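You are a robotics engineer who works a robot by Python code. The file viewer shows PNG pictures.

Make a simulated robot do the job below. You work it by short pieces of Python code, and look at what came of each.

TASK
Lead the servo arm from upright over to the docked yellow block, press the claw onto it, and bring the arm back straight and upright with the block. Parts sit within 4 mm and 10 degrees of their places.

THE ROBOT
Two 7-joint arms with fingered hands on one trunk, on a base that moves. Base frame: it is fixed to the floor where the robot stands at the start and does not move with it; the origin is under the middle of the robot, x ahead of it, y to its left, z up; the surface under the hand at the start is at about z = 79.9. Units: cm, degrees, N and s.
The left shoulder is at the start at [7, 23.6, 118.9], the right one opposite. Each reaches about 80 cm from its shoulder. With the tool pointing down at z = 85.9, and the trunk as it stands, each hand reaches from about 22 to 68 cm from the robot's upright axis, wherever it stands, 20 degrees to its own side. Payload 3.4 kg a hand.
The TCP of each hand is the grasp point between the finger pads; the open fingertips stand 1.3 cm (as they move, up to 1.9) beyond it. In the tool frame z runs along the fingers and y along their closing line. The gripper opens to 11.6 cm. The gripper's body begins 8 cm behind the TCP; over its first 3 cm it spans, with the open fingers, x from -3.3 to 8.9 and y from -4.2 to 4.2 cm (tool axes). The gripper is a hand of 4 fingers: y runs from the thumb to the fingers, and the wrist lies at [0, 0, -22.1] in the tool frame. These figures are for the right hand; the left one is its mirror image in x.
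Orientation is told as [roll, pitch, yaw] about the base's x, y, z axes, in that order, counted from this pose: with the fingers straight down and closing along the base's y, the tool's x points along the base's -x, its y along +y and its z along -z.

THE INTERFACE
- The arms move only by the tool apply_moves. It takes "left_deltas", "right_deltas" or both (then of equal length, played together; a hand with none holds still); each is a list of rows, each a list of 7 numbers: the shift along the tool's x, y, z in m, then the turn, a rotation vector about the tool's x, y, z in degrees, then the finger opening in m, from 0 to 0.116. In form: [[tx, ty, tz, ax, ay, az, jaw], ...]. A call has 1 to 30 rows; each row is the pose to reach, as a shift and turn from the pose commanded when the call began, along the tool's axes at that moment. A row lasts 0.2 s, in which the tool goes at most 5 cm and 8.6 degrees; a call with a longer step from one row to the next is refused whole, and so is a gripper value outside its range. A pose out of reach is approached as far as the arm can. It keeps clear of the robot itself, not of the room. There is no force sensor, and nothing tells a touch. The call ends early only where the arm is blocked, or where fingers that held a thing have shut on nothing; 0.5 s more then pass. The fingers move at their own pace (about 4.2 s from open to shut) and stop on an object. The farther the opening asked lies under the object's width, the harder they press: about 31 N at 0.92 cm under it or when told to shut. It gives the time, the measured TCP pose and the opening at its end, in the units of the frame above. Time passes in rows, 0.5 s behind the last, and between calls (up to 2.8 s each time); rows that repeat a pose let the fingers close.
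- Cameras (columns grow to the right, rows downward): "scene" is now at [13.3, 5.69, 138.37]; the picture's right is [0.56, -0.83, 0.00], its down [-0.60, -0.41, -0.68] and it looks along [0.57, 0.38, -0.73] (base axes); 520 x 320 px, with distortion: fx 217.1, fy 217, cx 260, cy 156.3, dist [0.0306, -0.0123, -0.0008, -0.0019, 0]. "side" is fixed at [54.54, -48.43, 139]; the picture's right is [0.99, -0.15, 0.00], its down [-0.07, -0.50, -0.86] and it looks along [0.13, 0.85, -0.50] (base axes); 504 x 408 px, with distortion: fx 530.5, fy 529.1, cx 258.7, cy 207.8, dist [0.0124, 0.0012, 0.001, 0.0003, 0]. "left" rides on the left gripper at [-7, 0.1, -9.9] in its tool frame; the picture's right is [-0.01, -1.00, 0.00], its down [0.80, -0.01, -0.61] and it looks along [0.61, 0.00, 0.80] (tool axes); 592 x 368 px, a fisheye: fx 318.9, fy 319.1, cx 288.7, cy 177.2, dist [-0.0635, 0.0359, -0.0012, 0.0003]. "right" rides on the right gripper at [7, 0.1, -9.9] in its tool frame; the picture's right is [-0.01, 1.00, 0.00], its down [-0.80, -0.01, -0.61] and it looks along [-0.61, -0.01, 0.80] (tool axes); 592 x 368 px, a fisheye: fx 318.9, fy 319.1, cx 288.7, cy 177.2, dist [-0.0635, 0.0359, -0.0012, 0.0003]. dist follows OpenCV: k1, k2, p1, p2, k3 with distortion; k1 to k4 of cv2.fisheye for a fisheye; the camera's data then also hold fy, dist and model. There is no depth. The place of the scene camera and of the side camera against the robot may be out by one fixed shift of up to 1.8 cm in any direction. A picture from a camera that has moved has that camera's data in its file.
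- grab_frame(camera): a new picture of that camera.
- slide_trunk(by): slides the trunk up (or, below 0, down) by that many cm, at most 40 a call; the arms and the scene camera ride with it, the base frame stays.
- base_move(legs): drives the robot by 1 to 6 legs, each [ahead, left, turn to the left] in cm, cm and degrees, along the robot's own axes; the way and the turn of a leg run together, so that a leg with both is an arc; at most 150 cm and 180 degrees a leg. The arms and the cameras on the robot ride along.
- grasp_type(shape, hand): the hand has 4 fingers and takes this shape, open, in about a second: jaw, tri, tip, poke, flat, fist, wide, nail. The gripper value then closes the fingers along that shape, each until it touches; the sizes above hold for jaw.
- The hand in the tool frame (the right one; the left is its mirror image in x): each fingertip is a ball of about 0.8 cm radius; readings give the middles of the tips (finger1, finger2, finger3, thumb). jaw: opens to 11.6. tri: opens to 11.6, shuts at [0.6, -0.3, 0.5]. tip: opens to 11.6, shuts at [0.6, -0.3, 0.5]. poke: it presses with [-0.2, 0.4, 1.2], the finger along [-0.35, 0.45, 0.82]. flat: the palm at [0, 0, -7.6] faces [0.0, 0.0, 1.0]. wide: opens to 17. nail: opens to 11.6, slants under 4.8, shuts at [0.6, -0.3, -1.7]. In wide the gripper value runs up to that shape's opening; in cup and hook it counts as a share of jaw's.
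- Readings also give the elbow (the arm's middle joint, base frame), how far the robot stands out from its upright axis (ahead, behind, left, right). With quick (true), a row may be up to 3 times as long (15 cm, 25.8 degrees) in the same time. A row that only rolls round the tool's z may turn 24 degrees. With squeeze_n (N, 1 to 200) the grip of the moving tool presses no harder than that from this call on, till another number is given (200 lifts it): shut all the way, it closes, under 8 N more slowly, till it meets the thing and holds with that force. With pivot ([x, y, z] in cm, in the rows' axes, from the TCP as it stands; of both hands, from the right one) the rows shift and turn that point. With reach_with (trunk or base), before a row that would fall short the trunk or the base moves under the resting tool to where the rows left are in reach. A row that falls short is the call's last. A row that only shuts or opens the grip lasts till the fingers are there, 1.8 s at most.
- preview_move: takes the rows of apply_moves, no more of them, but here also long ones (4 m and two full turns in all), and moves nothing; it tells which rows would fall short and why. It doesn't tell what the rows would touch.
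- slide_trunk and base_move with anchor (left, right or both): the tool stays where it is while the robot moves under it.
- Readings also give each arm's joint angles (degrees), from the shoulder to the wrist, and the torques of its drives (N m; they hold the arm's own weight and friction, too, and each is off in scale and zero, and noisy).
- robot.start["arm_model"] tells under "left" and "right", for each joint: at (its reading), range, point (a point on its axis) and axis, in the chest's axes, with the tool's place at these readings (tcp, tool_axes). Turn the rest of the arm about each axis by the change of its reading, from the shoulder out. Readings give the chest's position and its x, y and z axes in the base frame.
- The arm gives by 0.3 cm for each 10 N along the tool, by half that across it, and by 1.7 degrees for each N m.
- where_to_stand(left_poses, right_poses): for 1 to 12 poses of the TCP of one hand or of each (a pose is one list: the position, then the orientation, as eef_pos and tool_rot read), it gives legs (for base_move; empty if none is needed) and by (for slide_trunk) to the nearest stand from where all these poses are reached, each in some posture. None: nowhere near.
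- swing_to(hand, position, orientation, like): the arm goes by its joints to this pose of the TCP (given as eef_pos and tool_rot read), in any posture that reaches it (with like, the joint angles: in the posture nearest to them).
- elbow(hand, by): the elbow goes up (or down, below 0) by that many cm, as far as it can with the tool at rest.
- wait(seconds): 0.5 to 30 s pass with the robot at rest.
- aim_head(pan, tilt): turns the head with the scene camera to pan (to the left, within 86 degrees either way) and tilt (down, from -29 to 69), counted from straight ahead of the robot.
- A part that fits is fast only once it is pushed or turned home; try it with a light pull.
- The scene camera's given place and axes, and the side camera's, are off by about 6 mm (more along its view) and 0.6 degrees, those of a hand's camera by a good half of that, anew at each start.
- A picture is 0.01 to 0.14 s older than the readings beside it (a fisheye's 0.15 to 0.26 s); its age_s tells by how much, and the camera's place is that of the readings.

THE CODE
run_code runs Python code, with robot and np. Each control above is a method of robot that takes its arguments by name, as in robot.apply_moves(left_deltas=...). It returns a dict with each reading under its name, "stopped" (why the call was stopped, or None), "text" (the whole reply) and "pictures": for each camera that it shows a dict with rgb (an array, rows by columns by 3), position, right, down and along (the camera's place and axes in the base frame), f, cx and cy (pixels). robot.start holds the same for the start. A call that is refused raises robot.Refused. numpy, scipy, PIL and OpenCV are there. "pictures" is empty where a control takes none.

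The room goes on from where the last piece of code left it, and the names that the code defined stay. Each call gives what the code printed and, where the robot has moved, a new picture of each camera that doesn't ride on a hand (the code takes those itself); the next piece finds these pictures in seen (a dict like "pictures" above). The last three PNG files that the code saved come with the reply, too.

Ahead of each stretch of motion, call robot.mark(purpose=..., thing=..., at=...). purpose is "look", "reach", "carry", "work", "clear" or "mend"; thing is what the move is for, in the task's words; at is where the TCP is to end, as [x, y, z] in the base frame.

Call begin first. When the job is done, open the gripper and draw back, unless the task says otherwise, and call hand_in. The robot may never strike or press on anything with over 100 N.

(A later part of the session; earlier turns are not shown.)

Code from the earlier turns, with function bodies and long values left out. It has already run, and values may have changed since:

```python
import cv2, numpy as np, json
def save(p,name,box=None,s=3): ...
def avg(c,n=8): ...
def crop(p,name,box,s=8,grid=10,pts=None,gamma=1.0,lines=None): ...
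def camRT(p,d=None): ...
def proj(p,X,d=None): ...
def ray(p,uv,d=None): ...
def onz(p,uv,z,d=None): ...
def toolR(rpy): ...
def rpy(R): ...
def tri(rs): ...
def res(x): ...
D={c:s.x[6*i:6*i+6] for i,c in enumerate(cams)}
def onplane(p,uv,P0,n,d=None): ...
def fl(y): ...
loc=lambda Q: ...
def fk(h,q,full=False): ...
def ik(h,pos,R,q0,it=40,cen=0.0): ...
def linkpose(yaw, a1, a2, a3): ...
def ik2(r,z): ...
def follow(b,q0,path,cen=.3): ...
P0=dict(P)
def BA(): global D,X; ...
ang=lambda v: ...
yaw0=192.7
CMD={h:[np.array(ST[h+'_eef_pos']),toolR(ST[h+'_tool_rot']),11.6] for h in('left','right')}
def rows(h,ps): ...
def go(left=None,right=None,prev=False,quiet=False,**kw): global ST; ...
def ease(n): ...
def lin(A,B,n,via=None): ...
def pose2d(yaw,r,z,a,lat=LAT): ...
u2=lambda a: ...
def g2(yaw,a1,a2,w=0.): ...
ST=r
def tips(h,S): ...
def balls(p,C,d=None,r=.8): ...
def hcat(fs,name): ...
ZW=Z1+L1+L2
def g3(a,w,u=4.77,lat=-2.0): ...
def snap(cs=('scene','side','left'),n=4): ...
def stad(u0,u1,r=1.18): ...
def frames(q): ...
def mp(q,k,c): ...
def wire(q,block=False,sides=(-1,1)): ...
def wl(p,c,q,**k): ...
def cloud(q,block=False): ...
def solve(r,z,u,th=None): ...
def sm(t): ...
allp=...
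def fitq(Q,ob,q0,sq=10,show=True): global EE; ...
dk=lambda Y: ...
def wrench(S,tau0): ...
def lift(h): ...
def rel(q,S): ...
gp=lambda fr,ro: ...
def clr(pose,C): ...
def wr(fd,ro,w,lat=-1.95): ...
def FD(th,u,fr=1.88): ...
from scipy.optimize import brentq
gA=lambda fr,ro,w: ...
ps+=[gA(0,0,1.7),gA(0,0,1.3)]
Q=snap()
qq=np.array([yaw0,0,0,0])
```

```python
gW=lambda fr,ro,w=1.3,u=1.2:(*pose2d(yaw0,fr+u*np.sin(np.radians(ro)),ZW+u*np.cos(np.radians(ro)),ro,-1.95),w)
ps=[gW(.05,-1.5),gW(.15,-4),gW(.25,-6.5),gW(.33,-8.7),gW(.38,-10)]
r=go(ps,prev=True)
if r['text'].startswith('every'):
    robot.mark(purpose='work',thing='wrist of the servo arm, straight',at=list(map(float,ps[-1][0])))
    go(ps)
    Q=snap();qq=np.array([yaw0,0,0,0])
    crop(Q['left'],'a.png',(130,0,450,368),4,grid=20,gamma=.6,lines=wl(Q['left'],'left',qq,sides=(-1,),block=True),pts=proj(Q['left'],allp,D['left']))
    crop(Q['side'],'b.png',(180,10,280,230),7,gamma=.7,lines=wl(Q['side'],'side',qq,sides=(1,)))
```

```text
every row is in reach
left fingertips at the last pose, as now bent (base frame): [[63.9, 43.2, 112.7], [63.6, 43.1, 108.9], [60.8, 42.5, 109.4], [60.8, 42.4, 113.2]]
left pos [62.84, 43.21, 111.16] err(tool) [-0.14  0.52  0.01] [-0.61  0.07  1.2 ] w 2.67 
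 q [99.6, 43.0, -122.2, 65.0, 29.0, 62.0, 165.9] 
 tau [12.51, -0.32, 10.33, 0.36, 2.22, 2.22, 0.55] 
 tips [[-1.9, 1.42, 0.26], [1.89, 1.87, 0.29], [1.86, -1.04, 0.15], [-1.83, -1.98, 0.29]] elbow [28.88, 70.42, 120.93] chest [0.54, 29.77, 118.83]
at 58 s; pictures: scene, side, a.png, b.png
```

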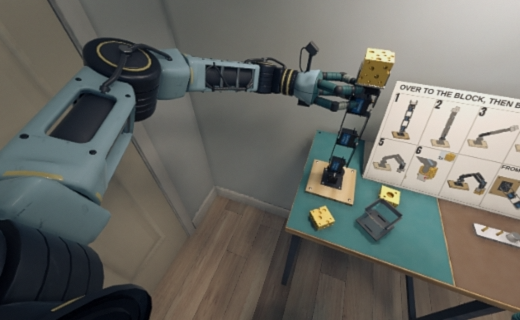

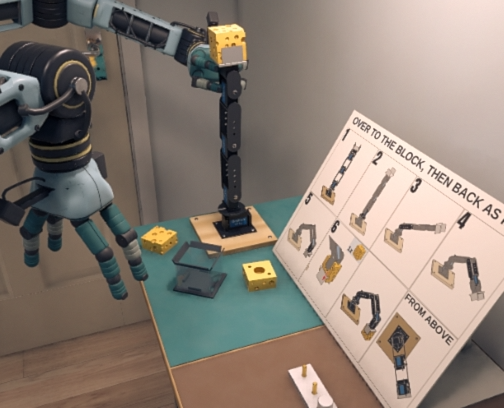

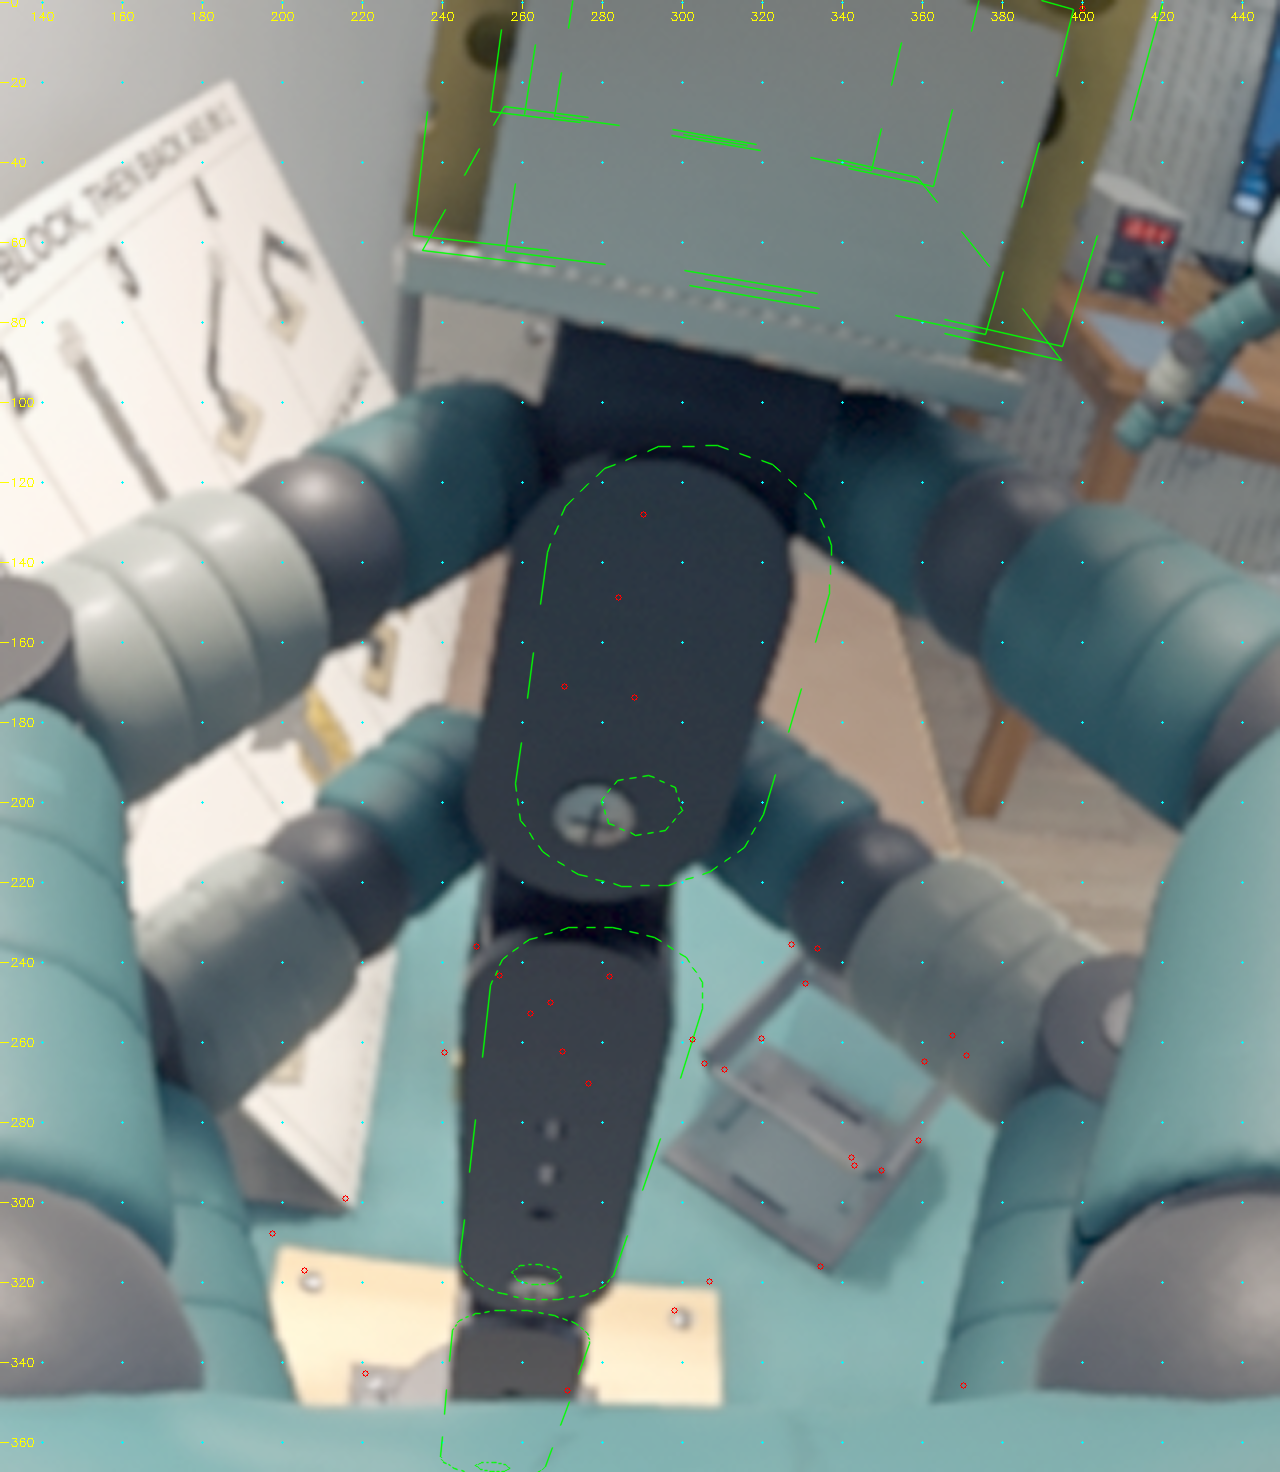

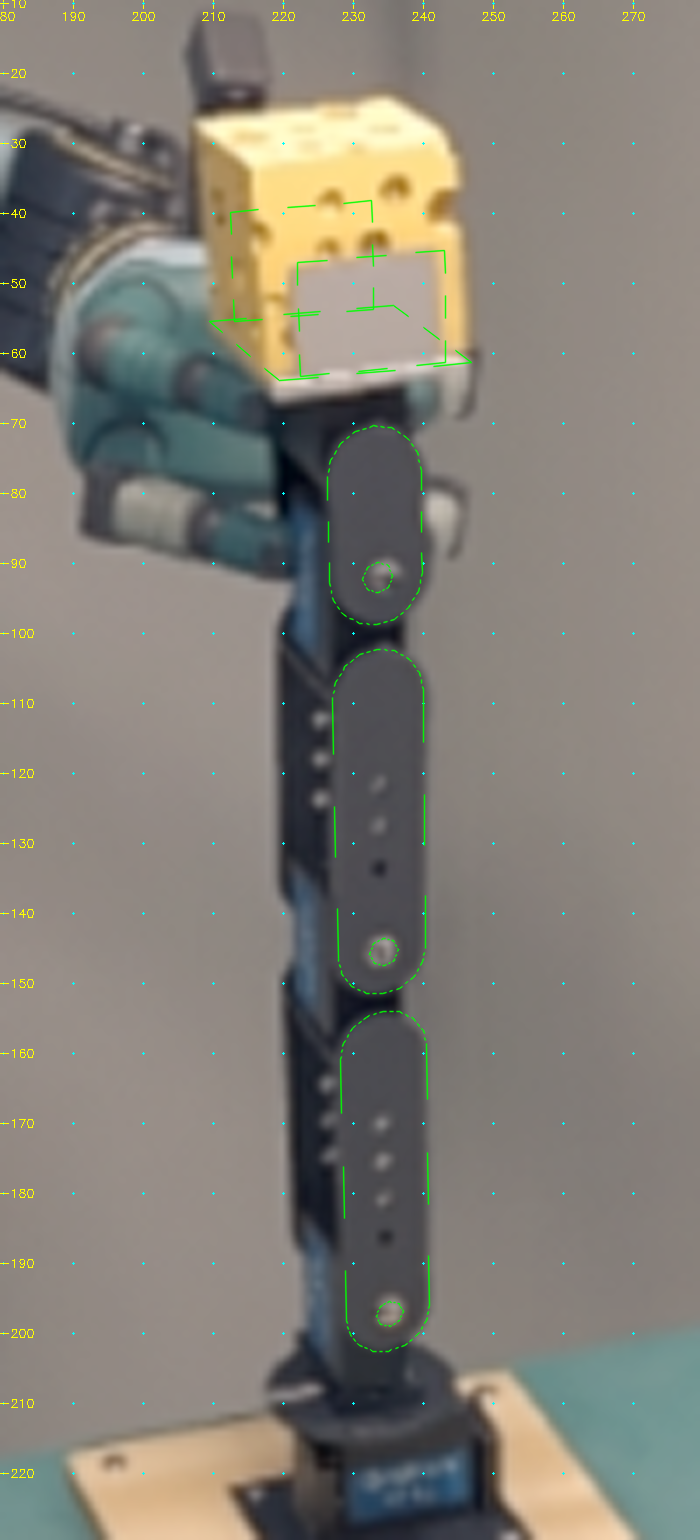

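```python
qh=fitq(Q,{'left':dict(j3L=(278,203.7),j2L=(263,321.3),pLf=(385,93),pLb=(229.5,62),s2=(299.5,329),s3=(207.3,319.7),W2=(309.3,322),W3=(199,311),D4=(336.5,318)),
'side':dict(j3R=(234.7,91.6),j2R=(233.9,145.3),j1R=(235.3,196.8),tRb=(242,44.7),tRf=(221,47.3))},np.array([192.7,0,0,3.]),show=False)
ps=[gW(.47,-11.7),gW(.56,-13.4)]
r=go(ps,prev=True)
if r['text'].startswith('every'):
    robot.mark(purpose='work',thing='wrist of the servo arm, straight',at=list(map(float,ps[-1][0])))
    go(ps)
    Q=snap();qq=np.array([yaw0,0,0,0])
    crop(Q['left'],'a.png',(130,0,450,368),4,grid=20,gamma=.6,lines=wl(Q['left'],'left',qq,sides=(-1,),block=True),pts=proj(Q['left'],allp,D['left']))
    crop(Q['side'],'b1.png',(190,10,270,230),7,gamma=.7);crop(P0['side'],'b2.png',(190,10,270,230),7,gamma=.7);hcat(['b1.png','b2.png'],'b.png')
```

```text
q [191.79   0.09  -1.68   2.85] +- [1.44 0.47 0.5  0.56] cost 4.5 [[ 0.17  0.   -0.05  0.45 -0.24  0.64]
 [ 0.    0.03  0.   -0.    0.    0.  ]]
every row is in reach
left fingertips at the last pose, as now bent (base frame): [[64.0, 43.3, 112.6], [63.6, 43.1, 108.8], [60.8, 42.5, 109.5], [60.8, 42.4, 113.3]]
left pos [62.5, 43.05, 111.17] err(tool) [-0.14  0.26  0.09] [-0.41  0.1   1.6 ] w 2.68 
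 q [99.9, 43.1, -122.7, 65.4, 29.4, 61.9, 168.9] 
 tau [11.13, -1.53, 9.9, 0.38, 1.98, 2.37, 0.67] 
 tips [[-1.9, 1.42, 0.26], [1.89, 1.87, 0.29], [1.86, -1.04, 0.15], [-1.98, -2.07, 0.32]] elbow [28.72, 70.26, 121.14] chest [0.51, 29.77, 118.83]
at 59 s; pictures: scene, side, a.png, b.png
```

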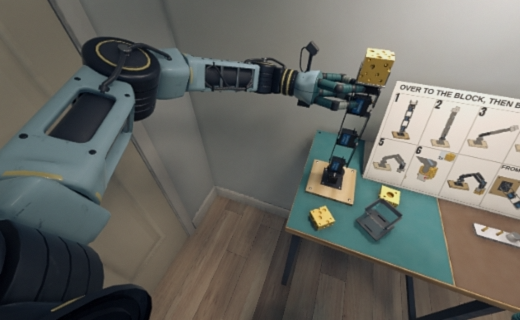

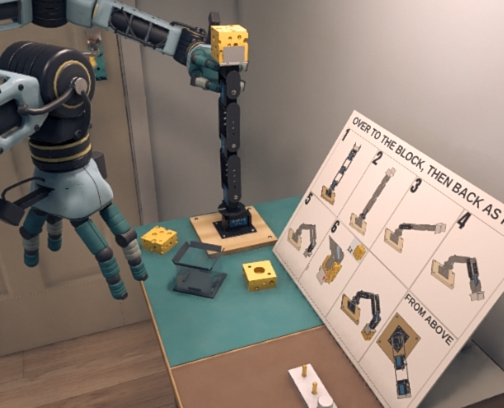

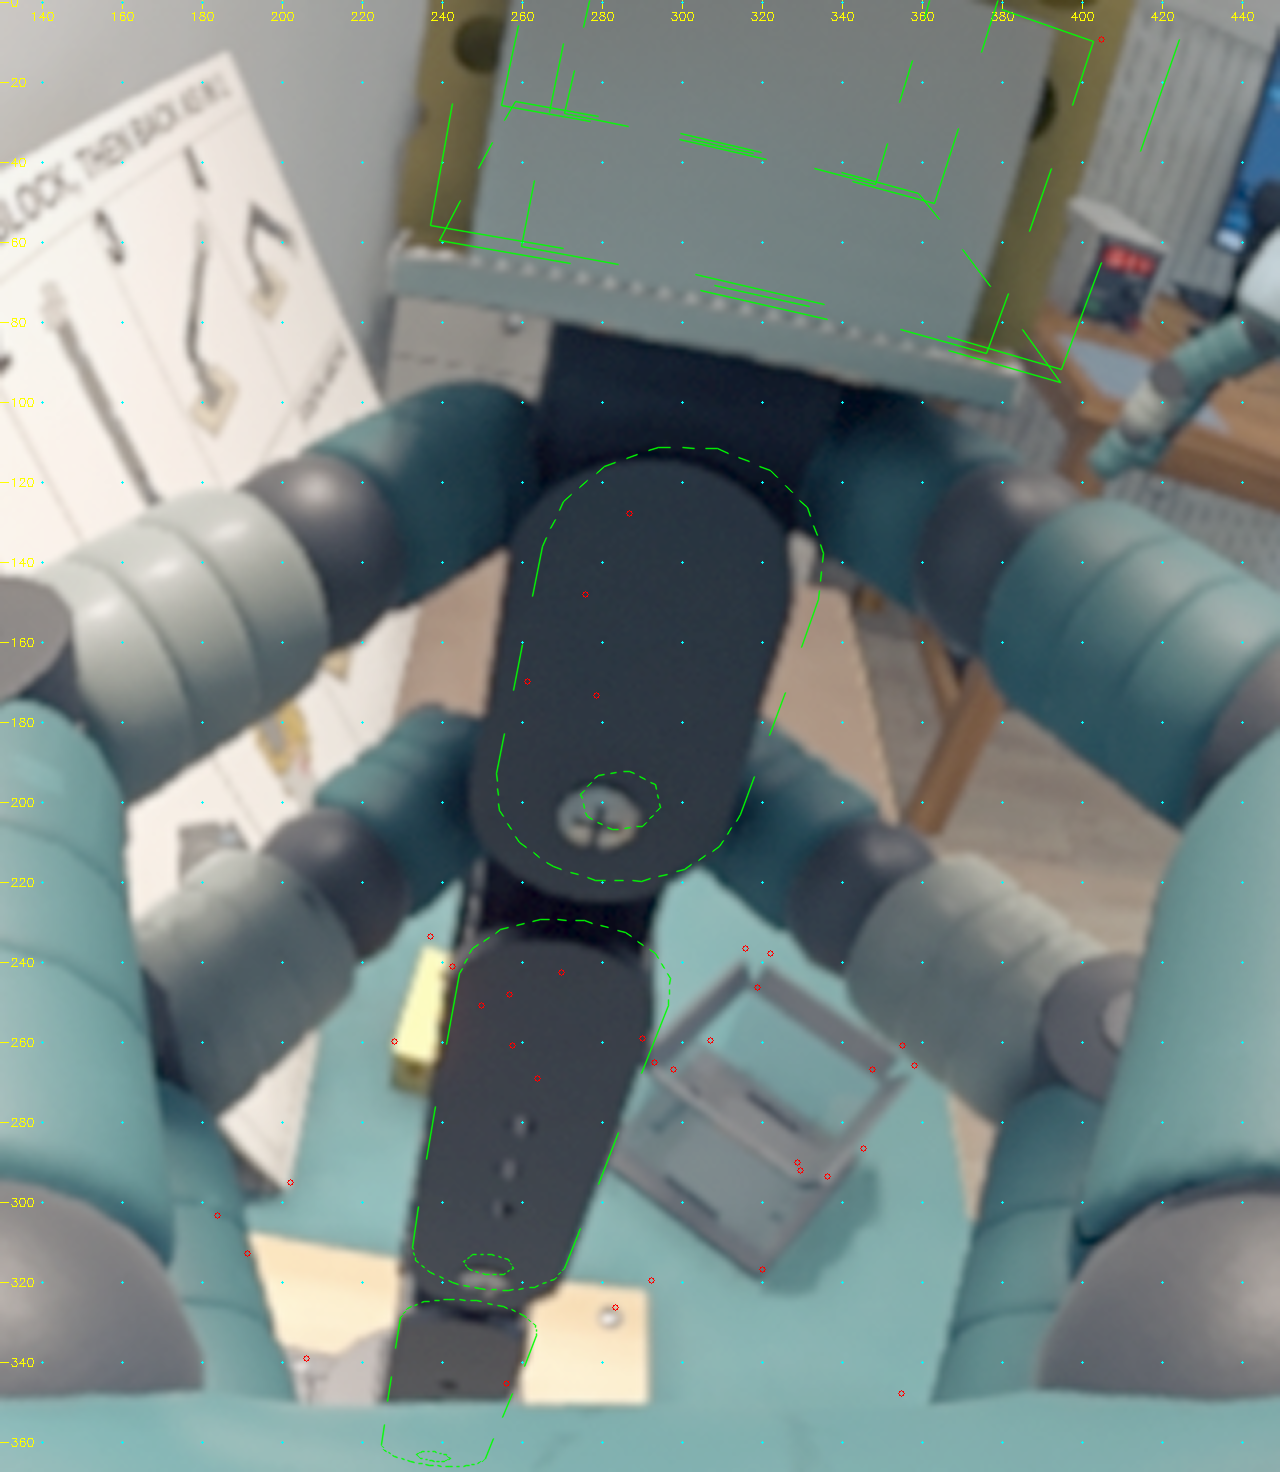

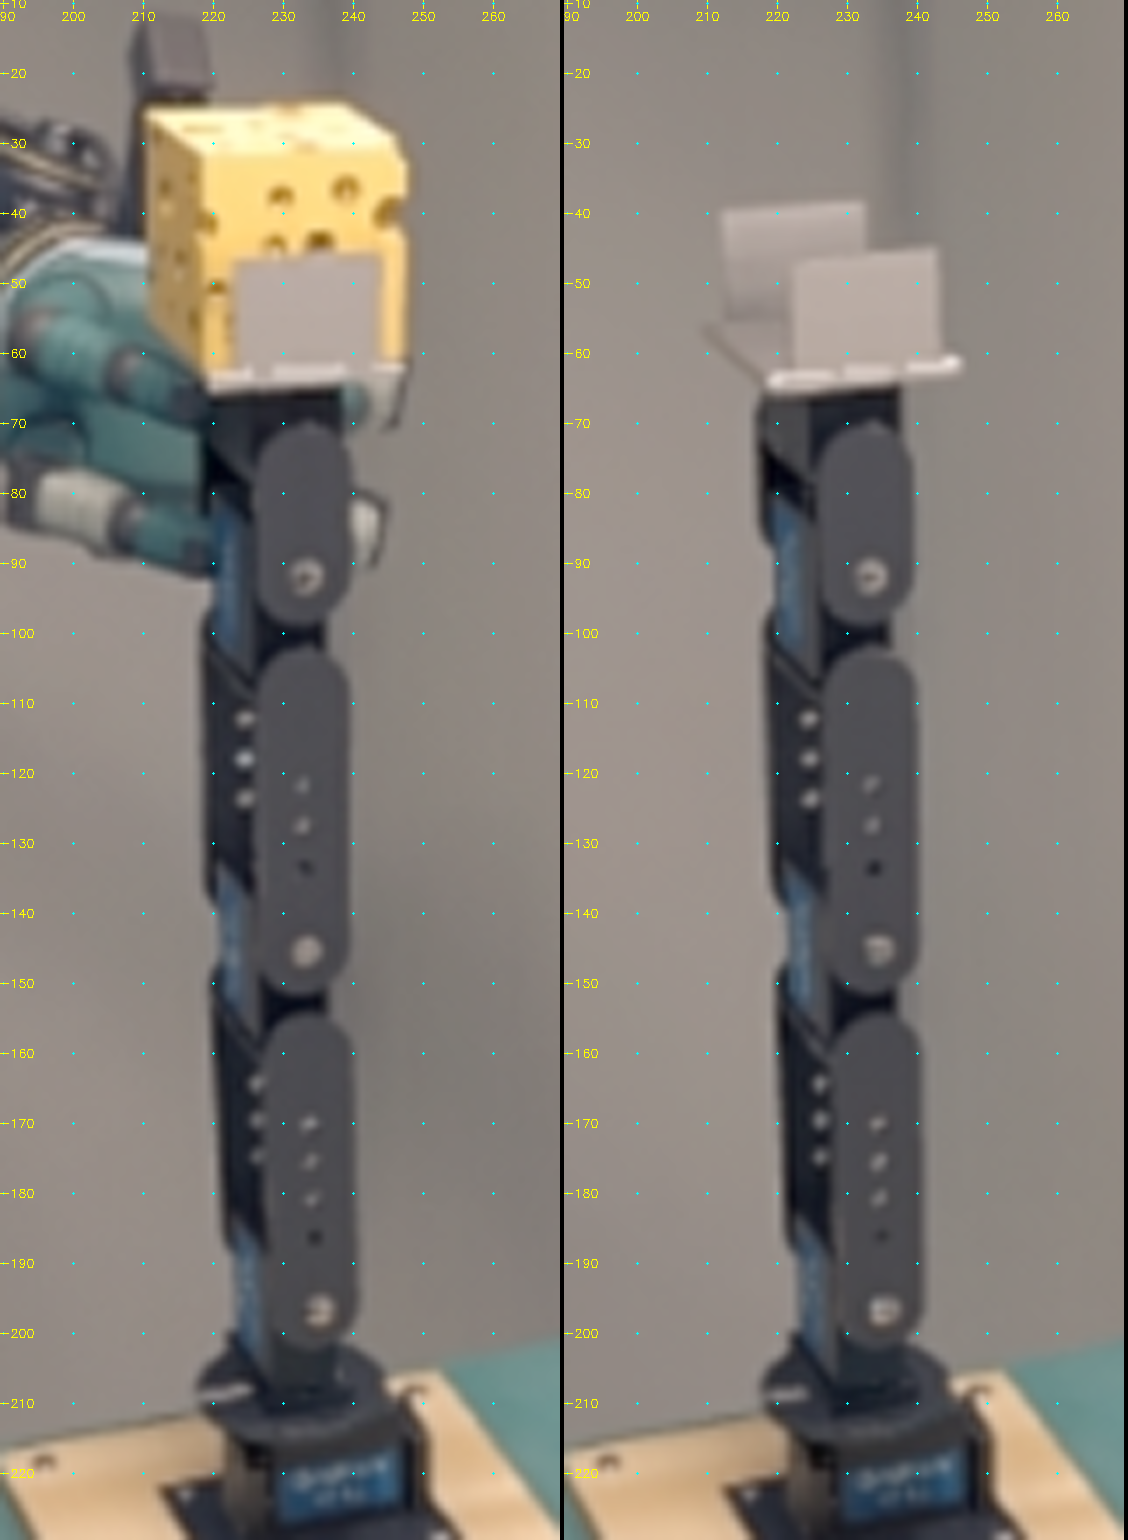

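```python
A=gW(.42,-12.5,1.3,u=1.2)
Bp=gW(.42,-12.5,4.4,u=1.2)
T=(*pose2d(yaw0+4,0,110.3,-3,-14),8.5)
ps=[A,Bp]+lin(Bp,T,9,via=pose2d(yaw0,.1,110.3,0,-7)[0])
print(np.array([clr(p,cloud([yaw0,1,-1,-1.6],True)) for p in ps]))
r=go(ps,prev=True)
if r['text'].startswith('every'):
    robot.mark(purpose='clear',thing='servo arm',at=list(map(float,T[0])))
    go(ps)
    Q=snap(n=8);qq=np.array([yaw0,0,0,0])
    crop(Q['left'],'a.png',(180,0,430,368),4,grid=20,gamma=.6,lines=wl(Q['left'],'left',qq,sides=(-1,),block=True),pts=proj(Q['left'],allp,D['left']))
    crop(Q['side'],'b1.png',(190,10,270,230),7,gamma=.7);crop(P0['side'],'b2.png',(190,10,270,230),7,gamma=.7);hcat(['b1.png','b2.png'],'b.png')
    crop(Q['scene'],'c.png',(295,35,420,250),7,gamma=.7,lines=wl(Q['scene'],'scene',qq,sides=(),block=True))
```

```text
[[-0.31 -0.66  0.12 -0.62]
 [ 1.21  0.55  1.64  0.35]
 [ 1.29  0.74  1.65  0.52]
 [ 1.59  1.37  1.93  0.83]
 [ 2.46  2.33  2.74  1.78]
 [ 3.76  3.68  3.98  3.17]
 [ 5.25  5.25  5.48  4.77]
 [ 6.82  6.91  7.06  6.42]
 [ 8.34  8.5   8.59  8.  ]
 [ 9.67  9.87  9.92  9.36]
 [10.65 10.89 10.9  10.36]]
every row is in reach
left fingertips at the last pose, as now bent (base frame): [[60.4, 54.9, 112.1], [60.6, 54.8, 108.3], [57.8, 54.1, 108.4], [57.2, 53.8, 112.3]]
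left pos [59.03, 54.71, 110.29] err(tool) [ 0.    0.15 -0.02] [ 0.09  0.22 -0.09] w 8.61 
 q [101.3, 57.7, -125.4, 67.2, 24.1, 70.3, 160.6] 
 tau [8.39, -2.25, 8.27, -1.23, 1.11, 0.41, -0.02] 
 tips [[-1.89, 5.03, 0.54], [1.88, 4.97, 0.5], [1.94, -4.95, 0.46], [-1.94, -5.12, 0.53]] elbow [23.92, 75.25, 120.91] chest [0.32, 29.9, 119.0]
at 62 s; pictures: scene, side, a.png, b.png, c.png
```

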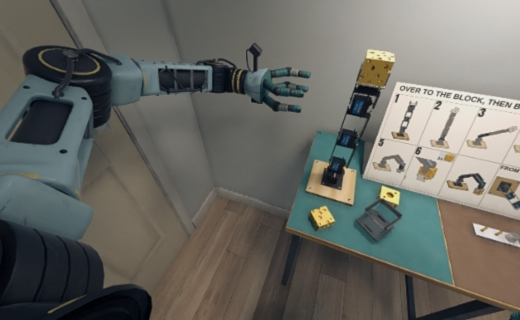

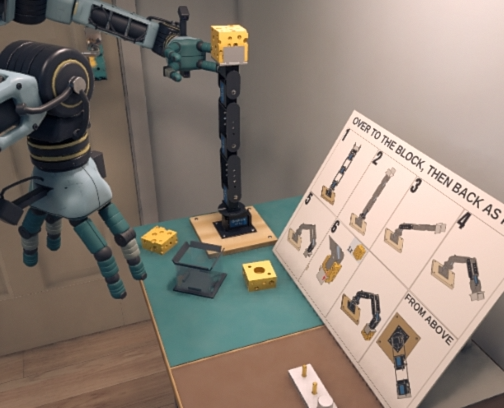

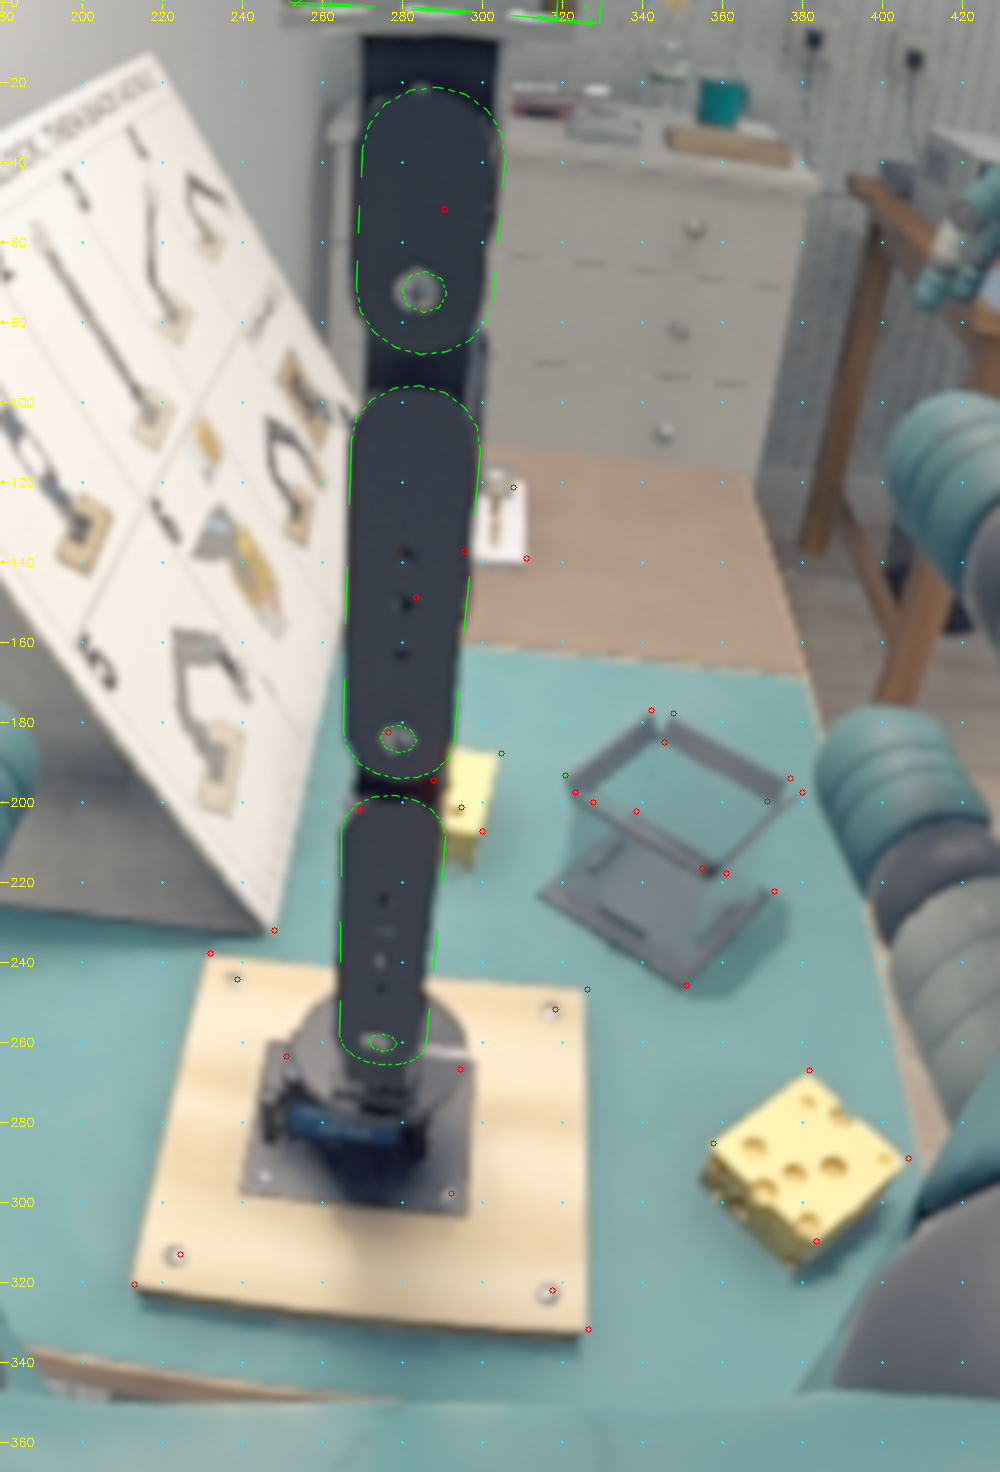

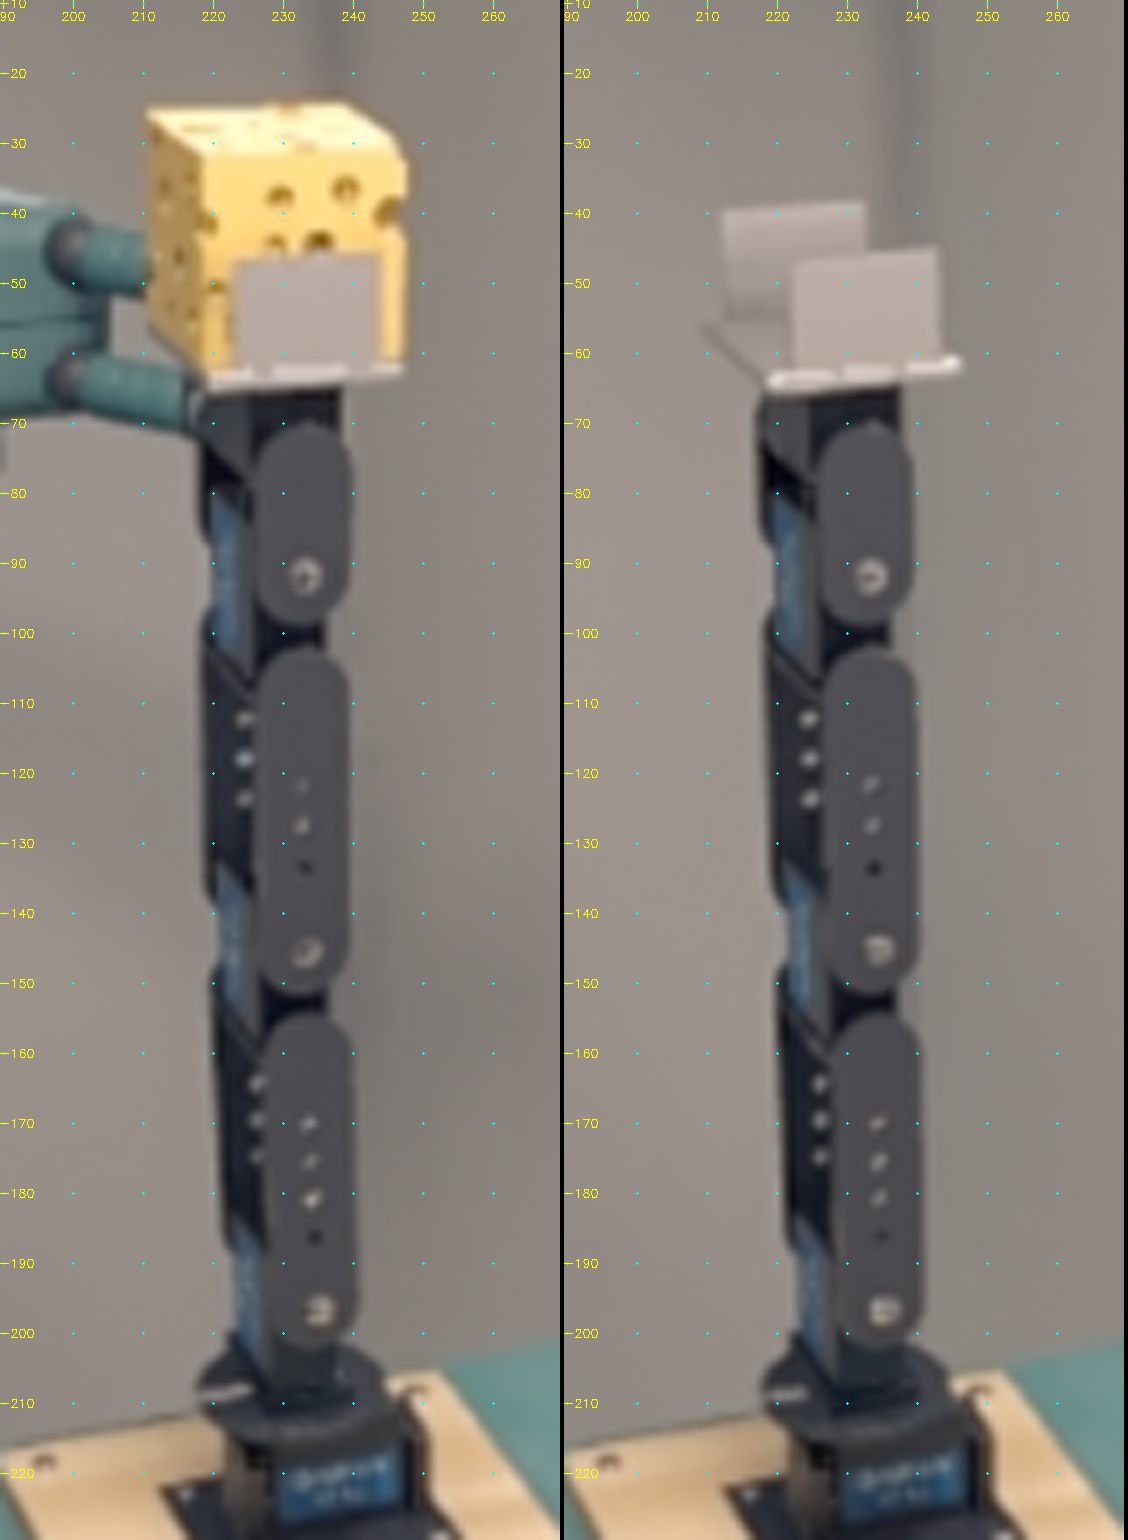

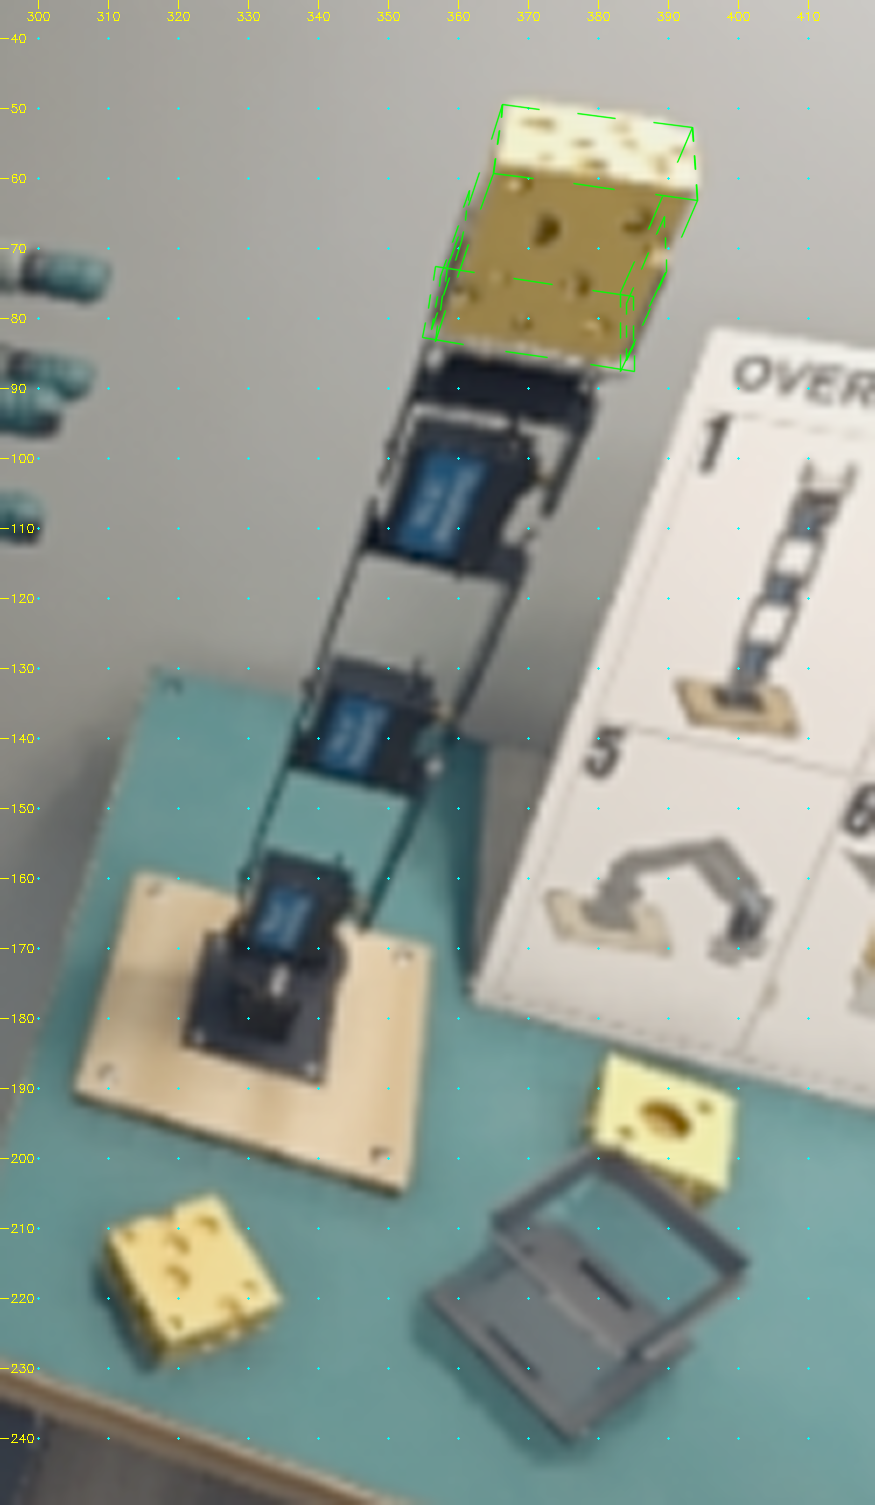

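Request:
hand_in()

```text
Handed in.
```

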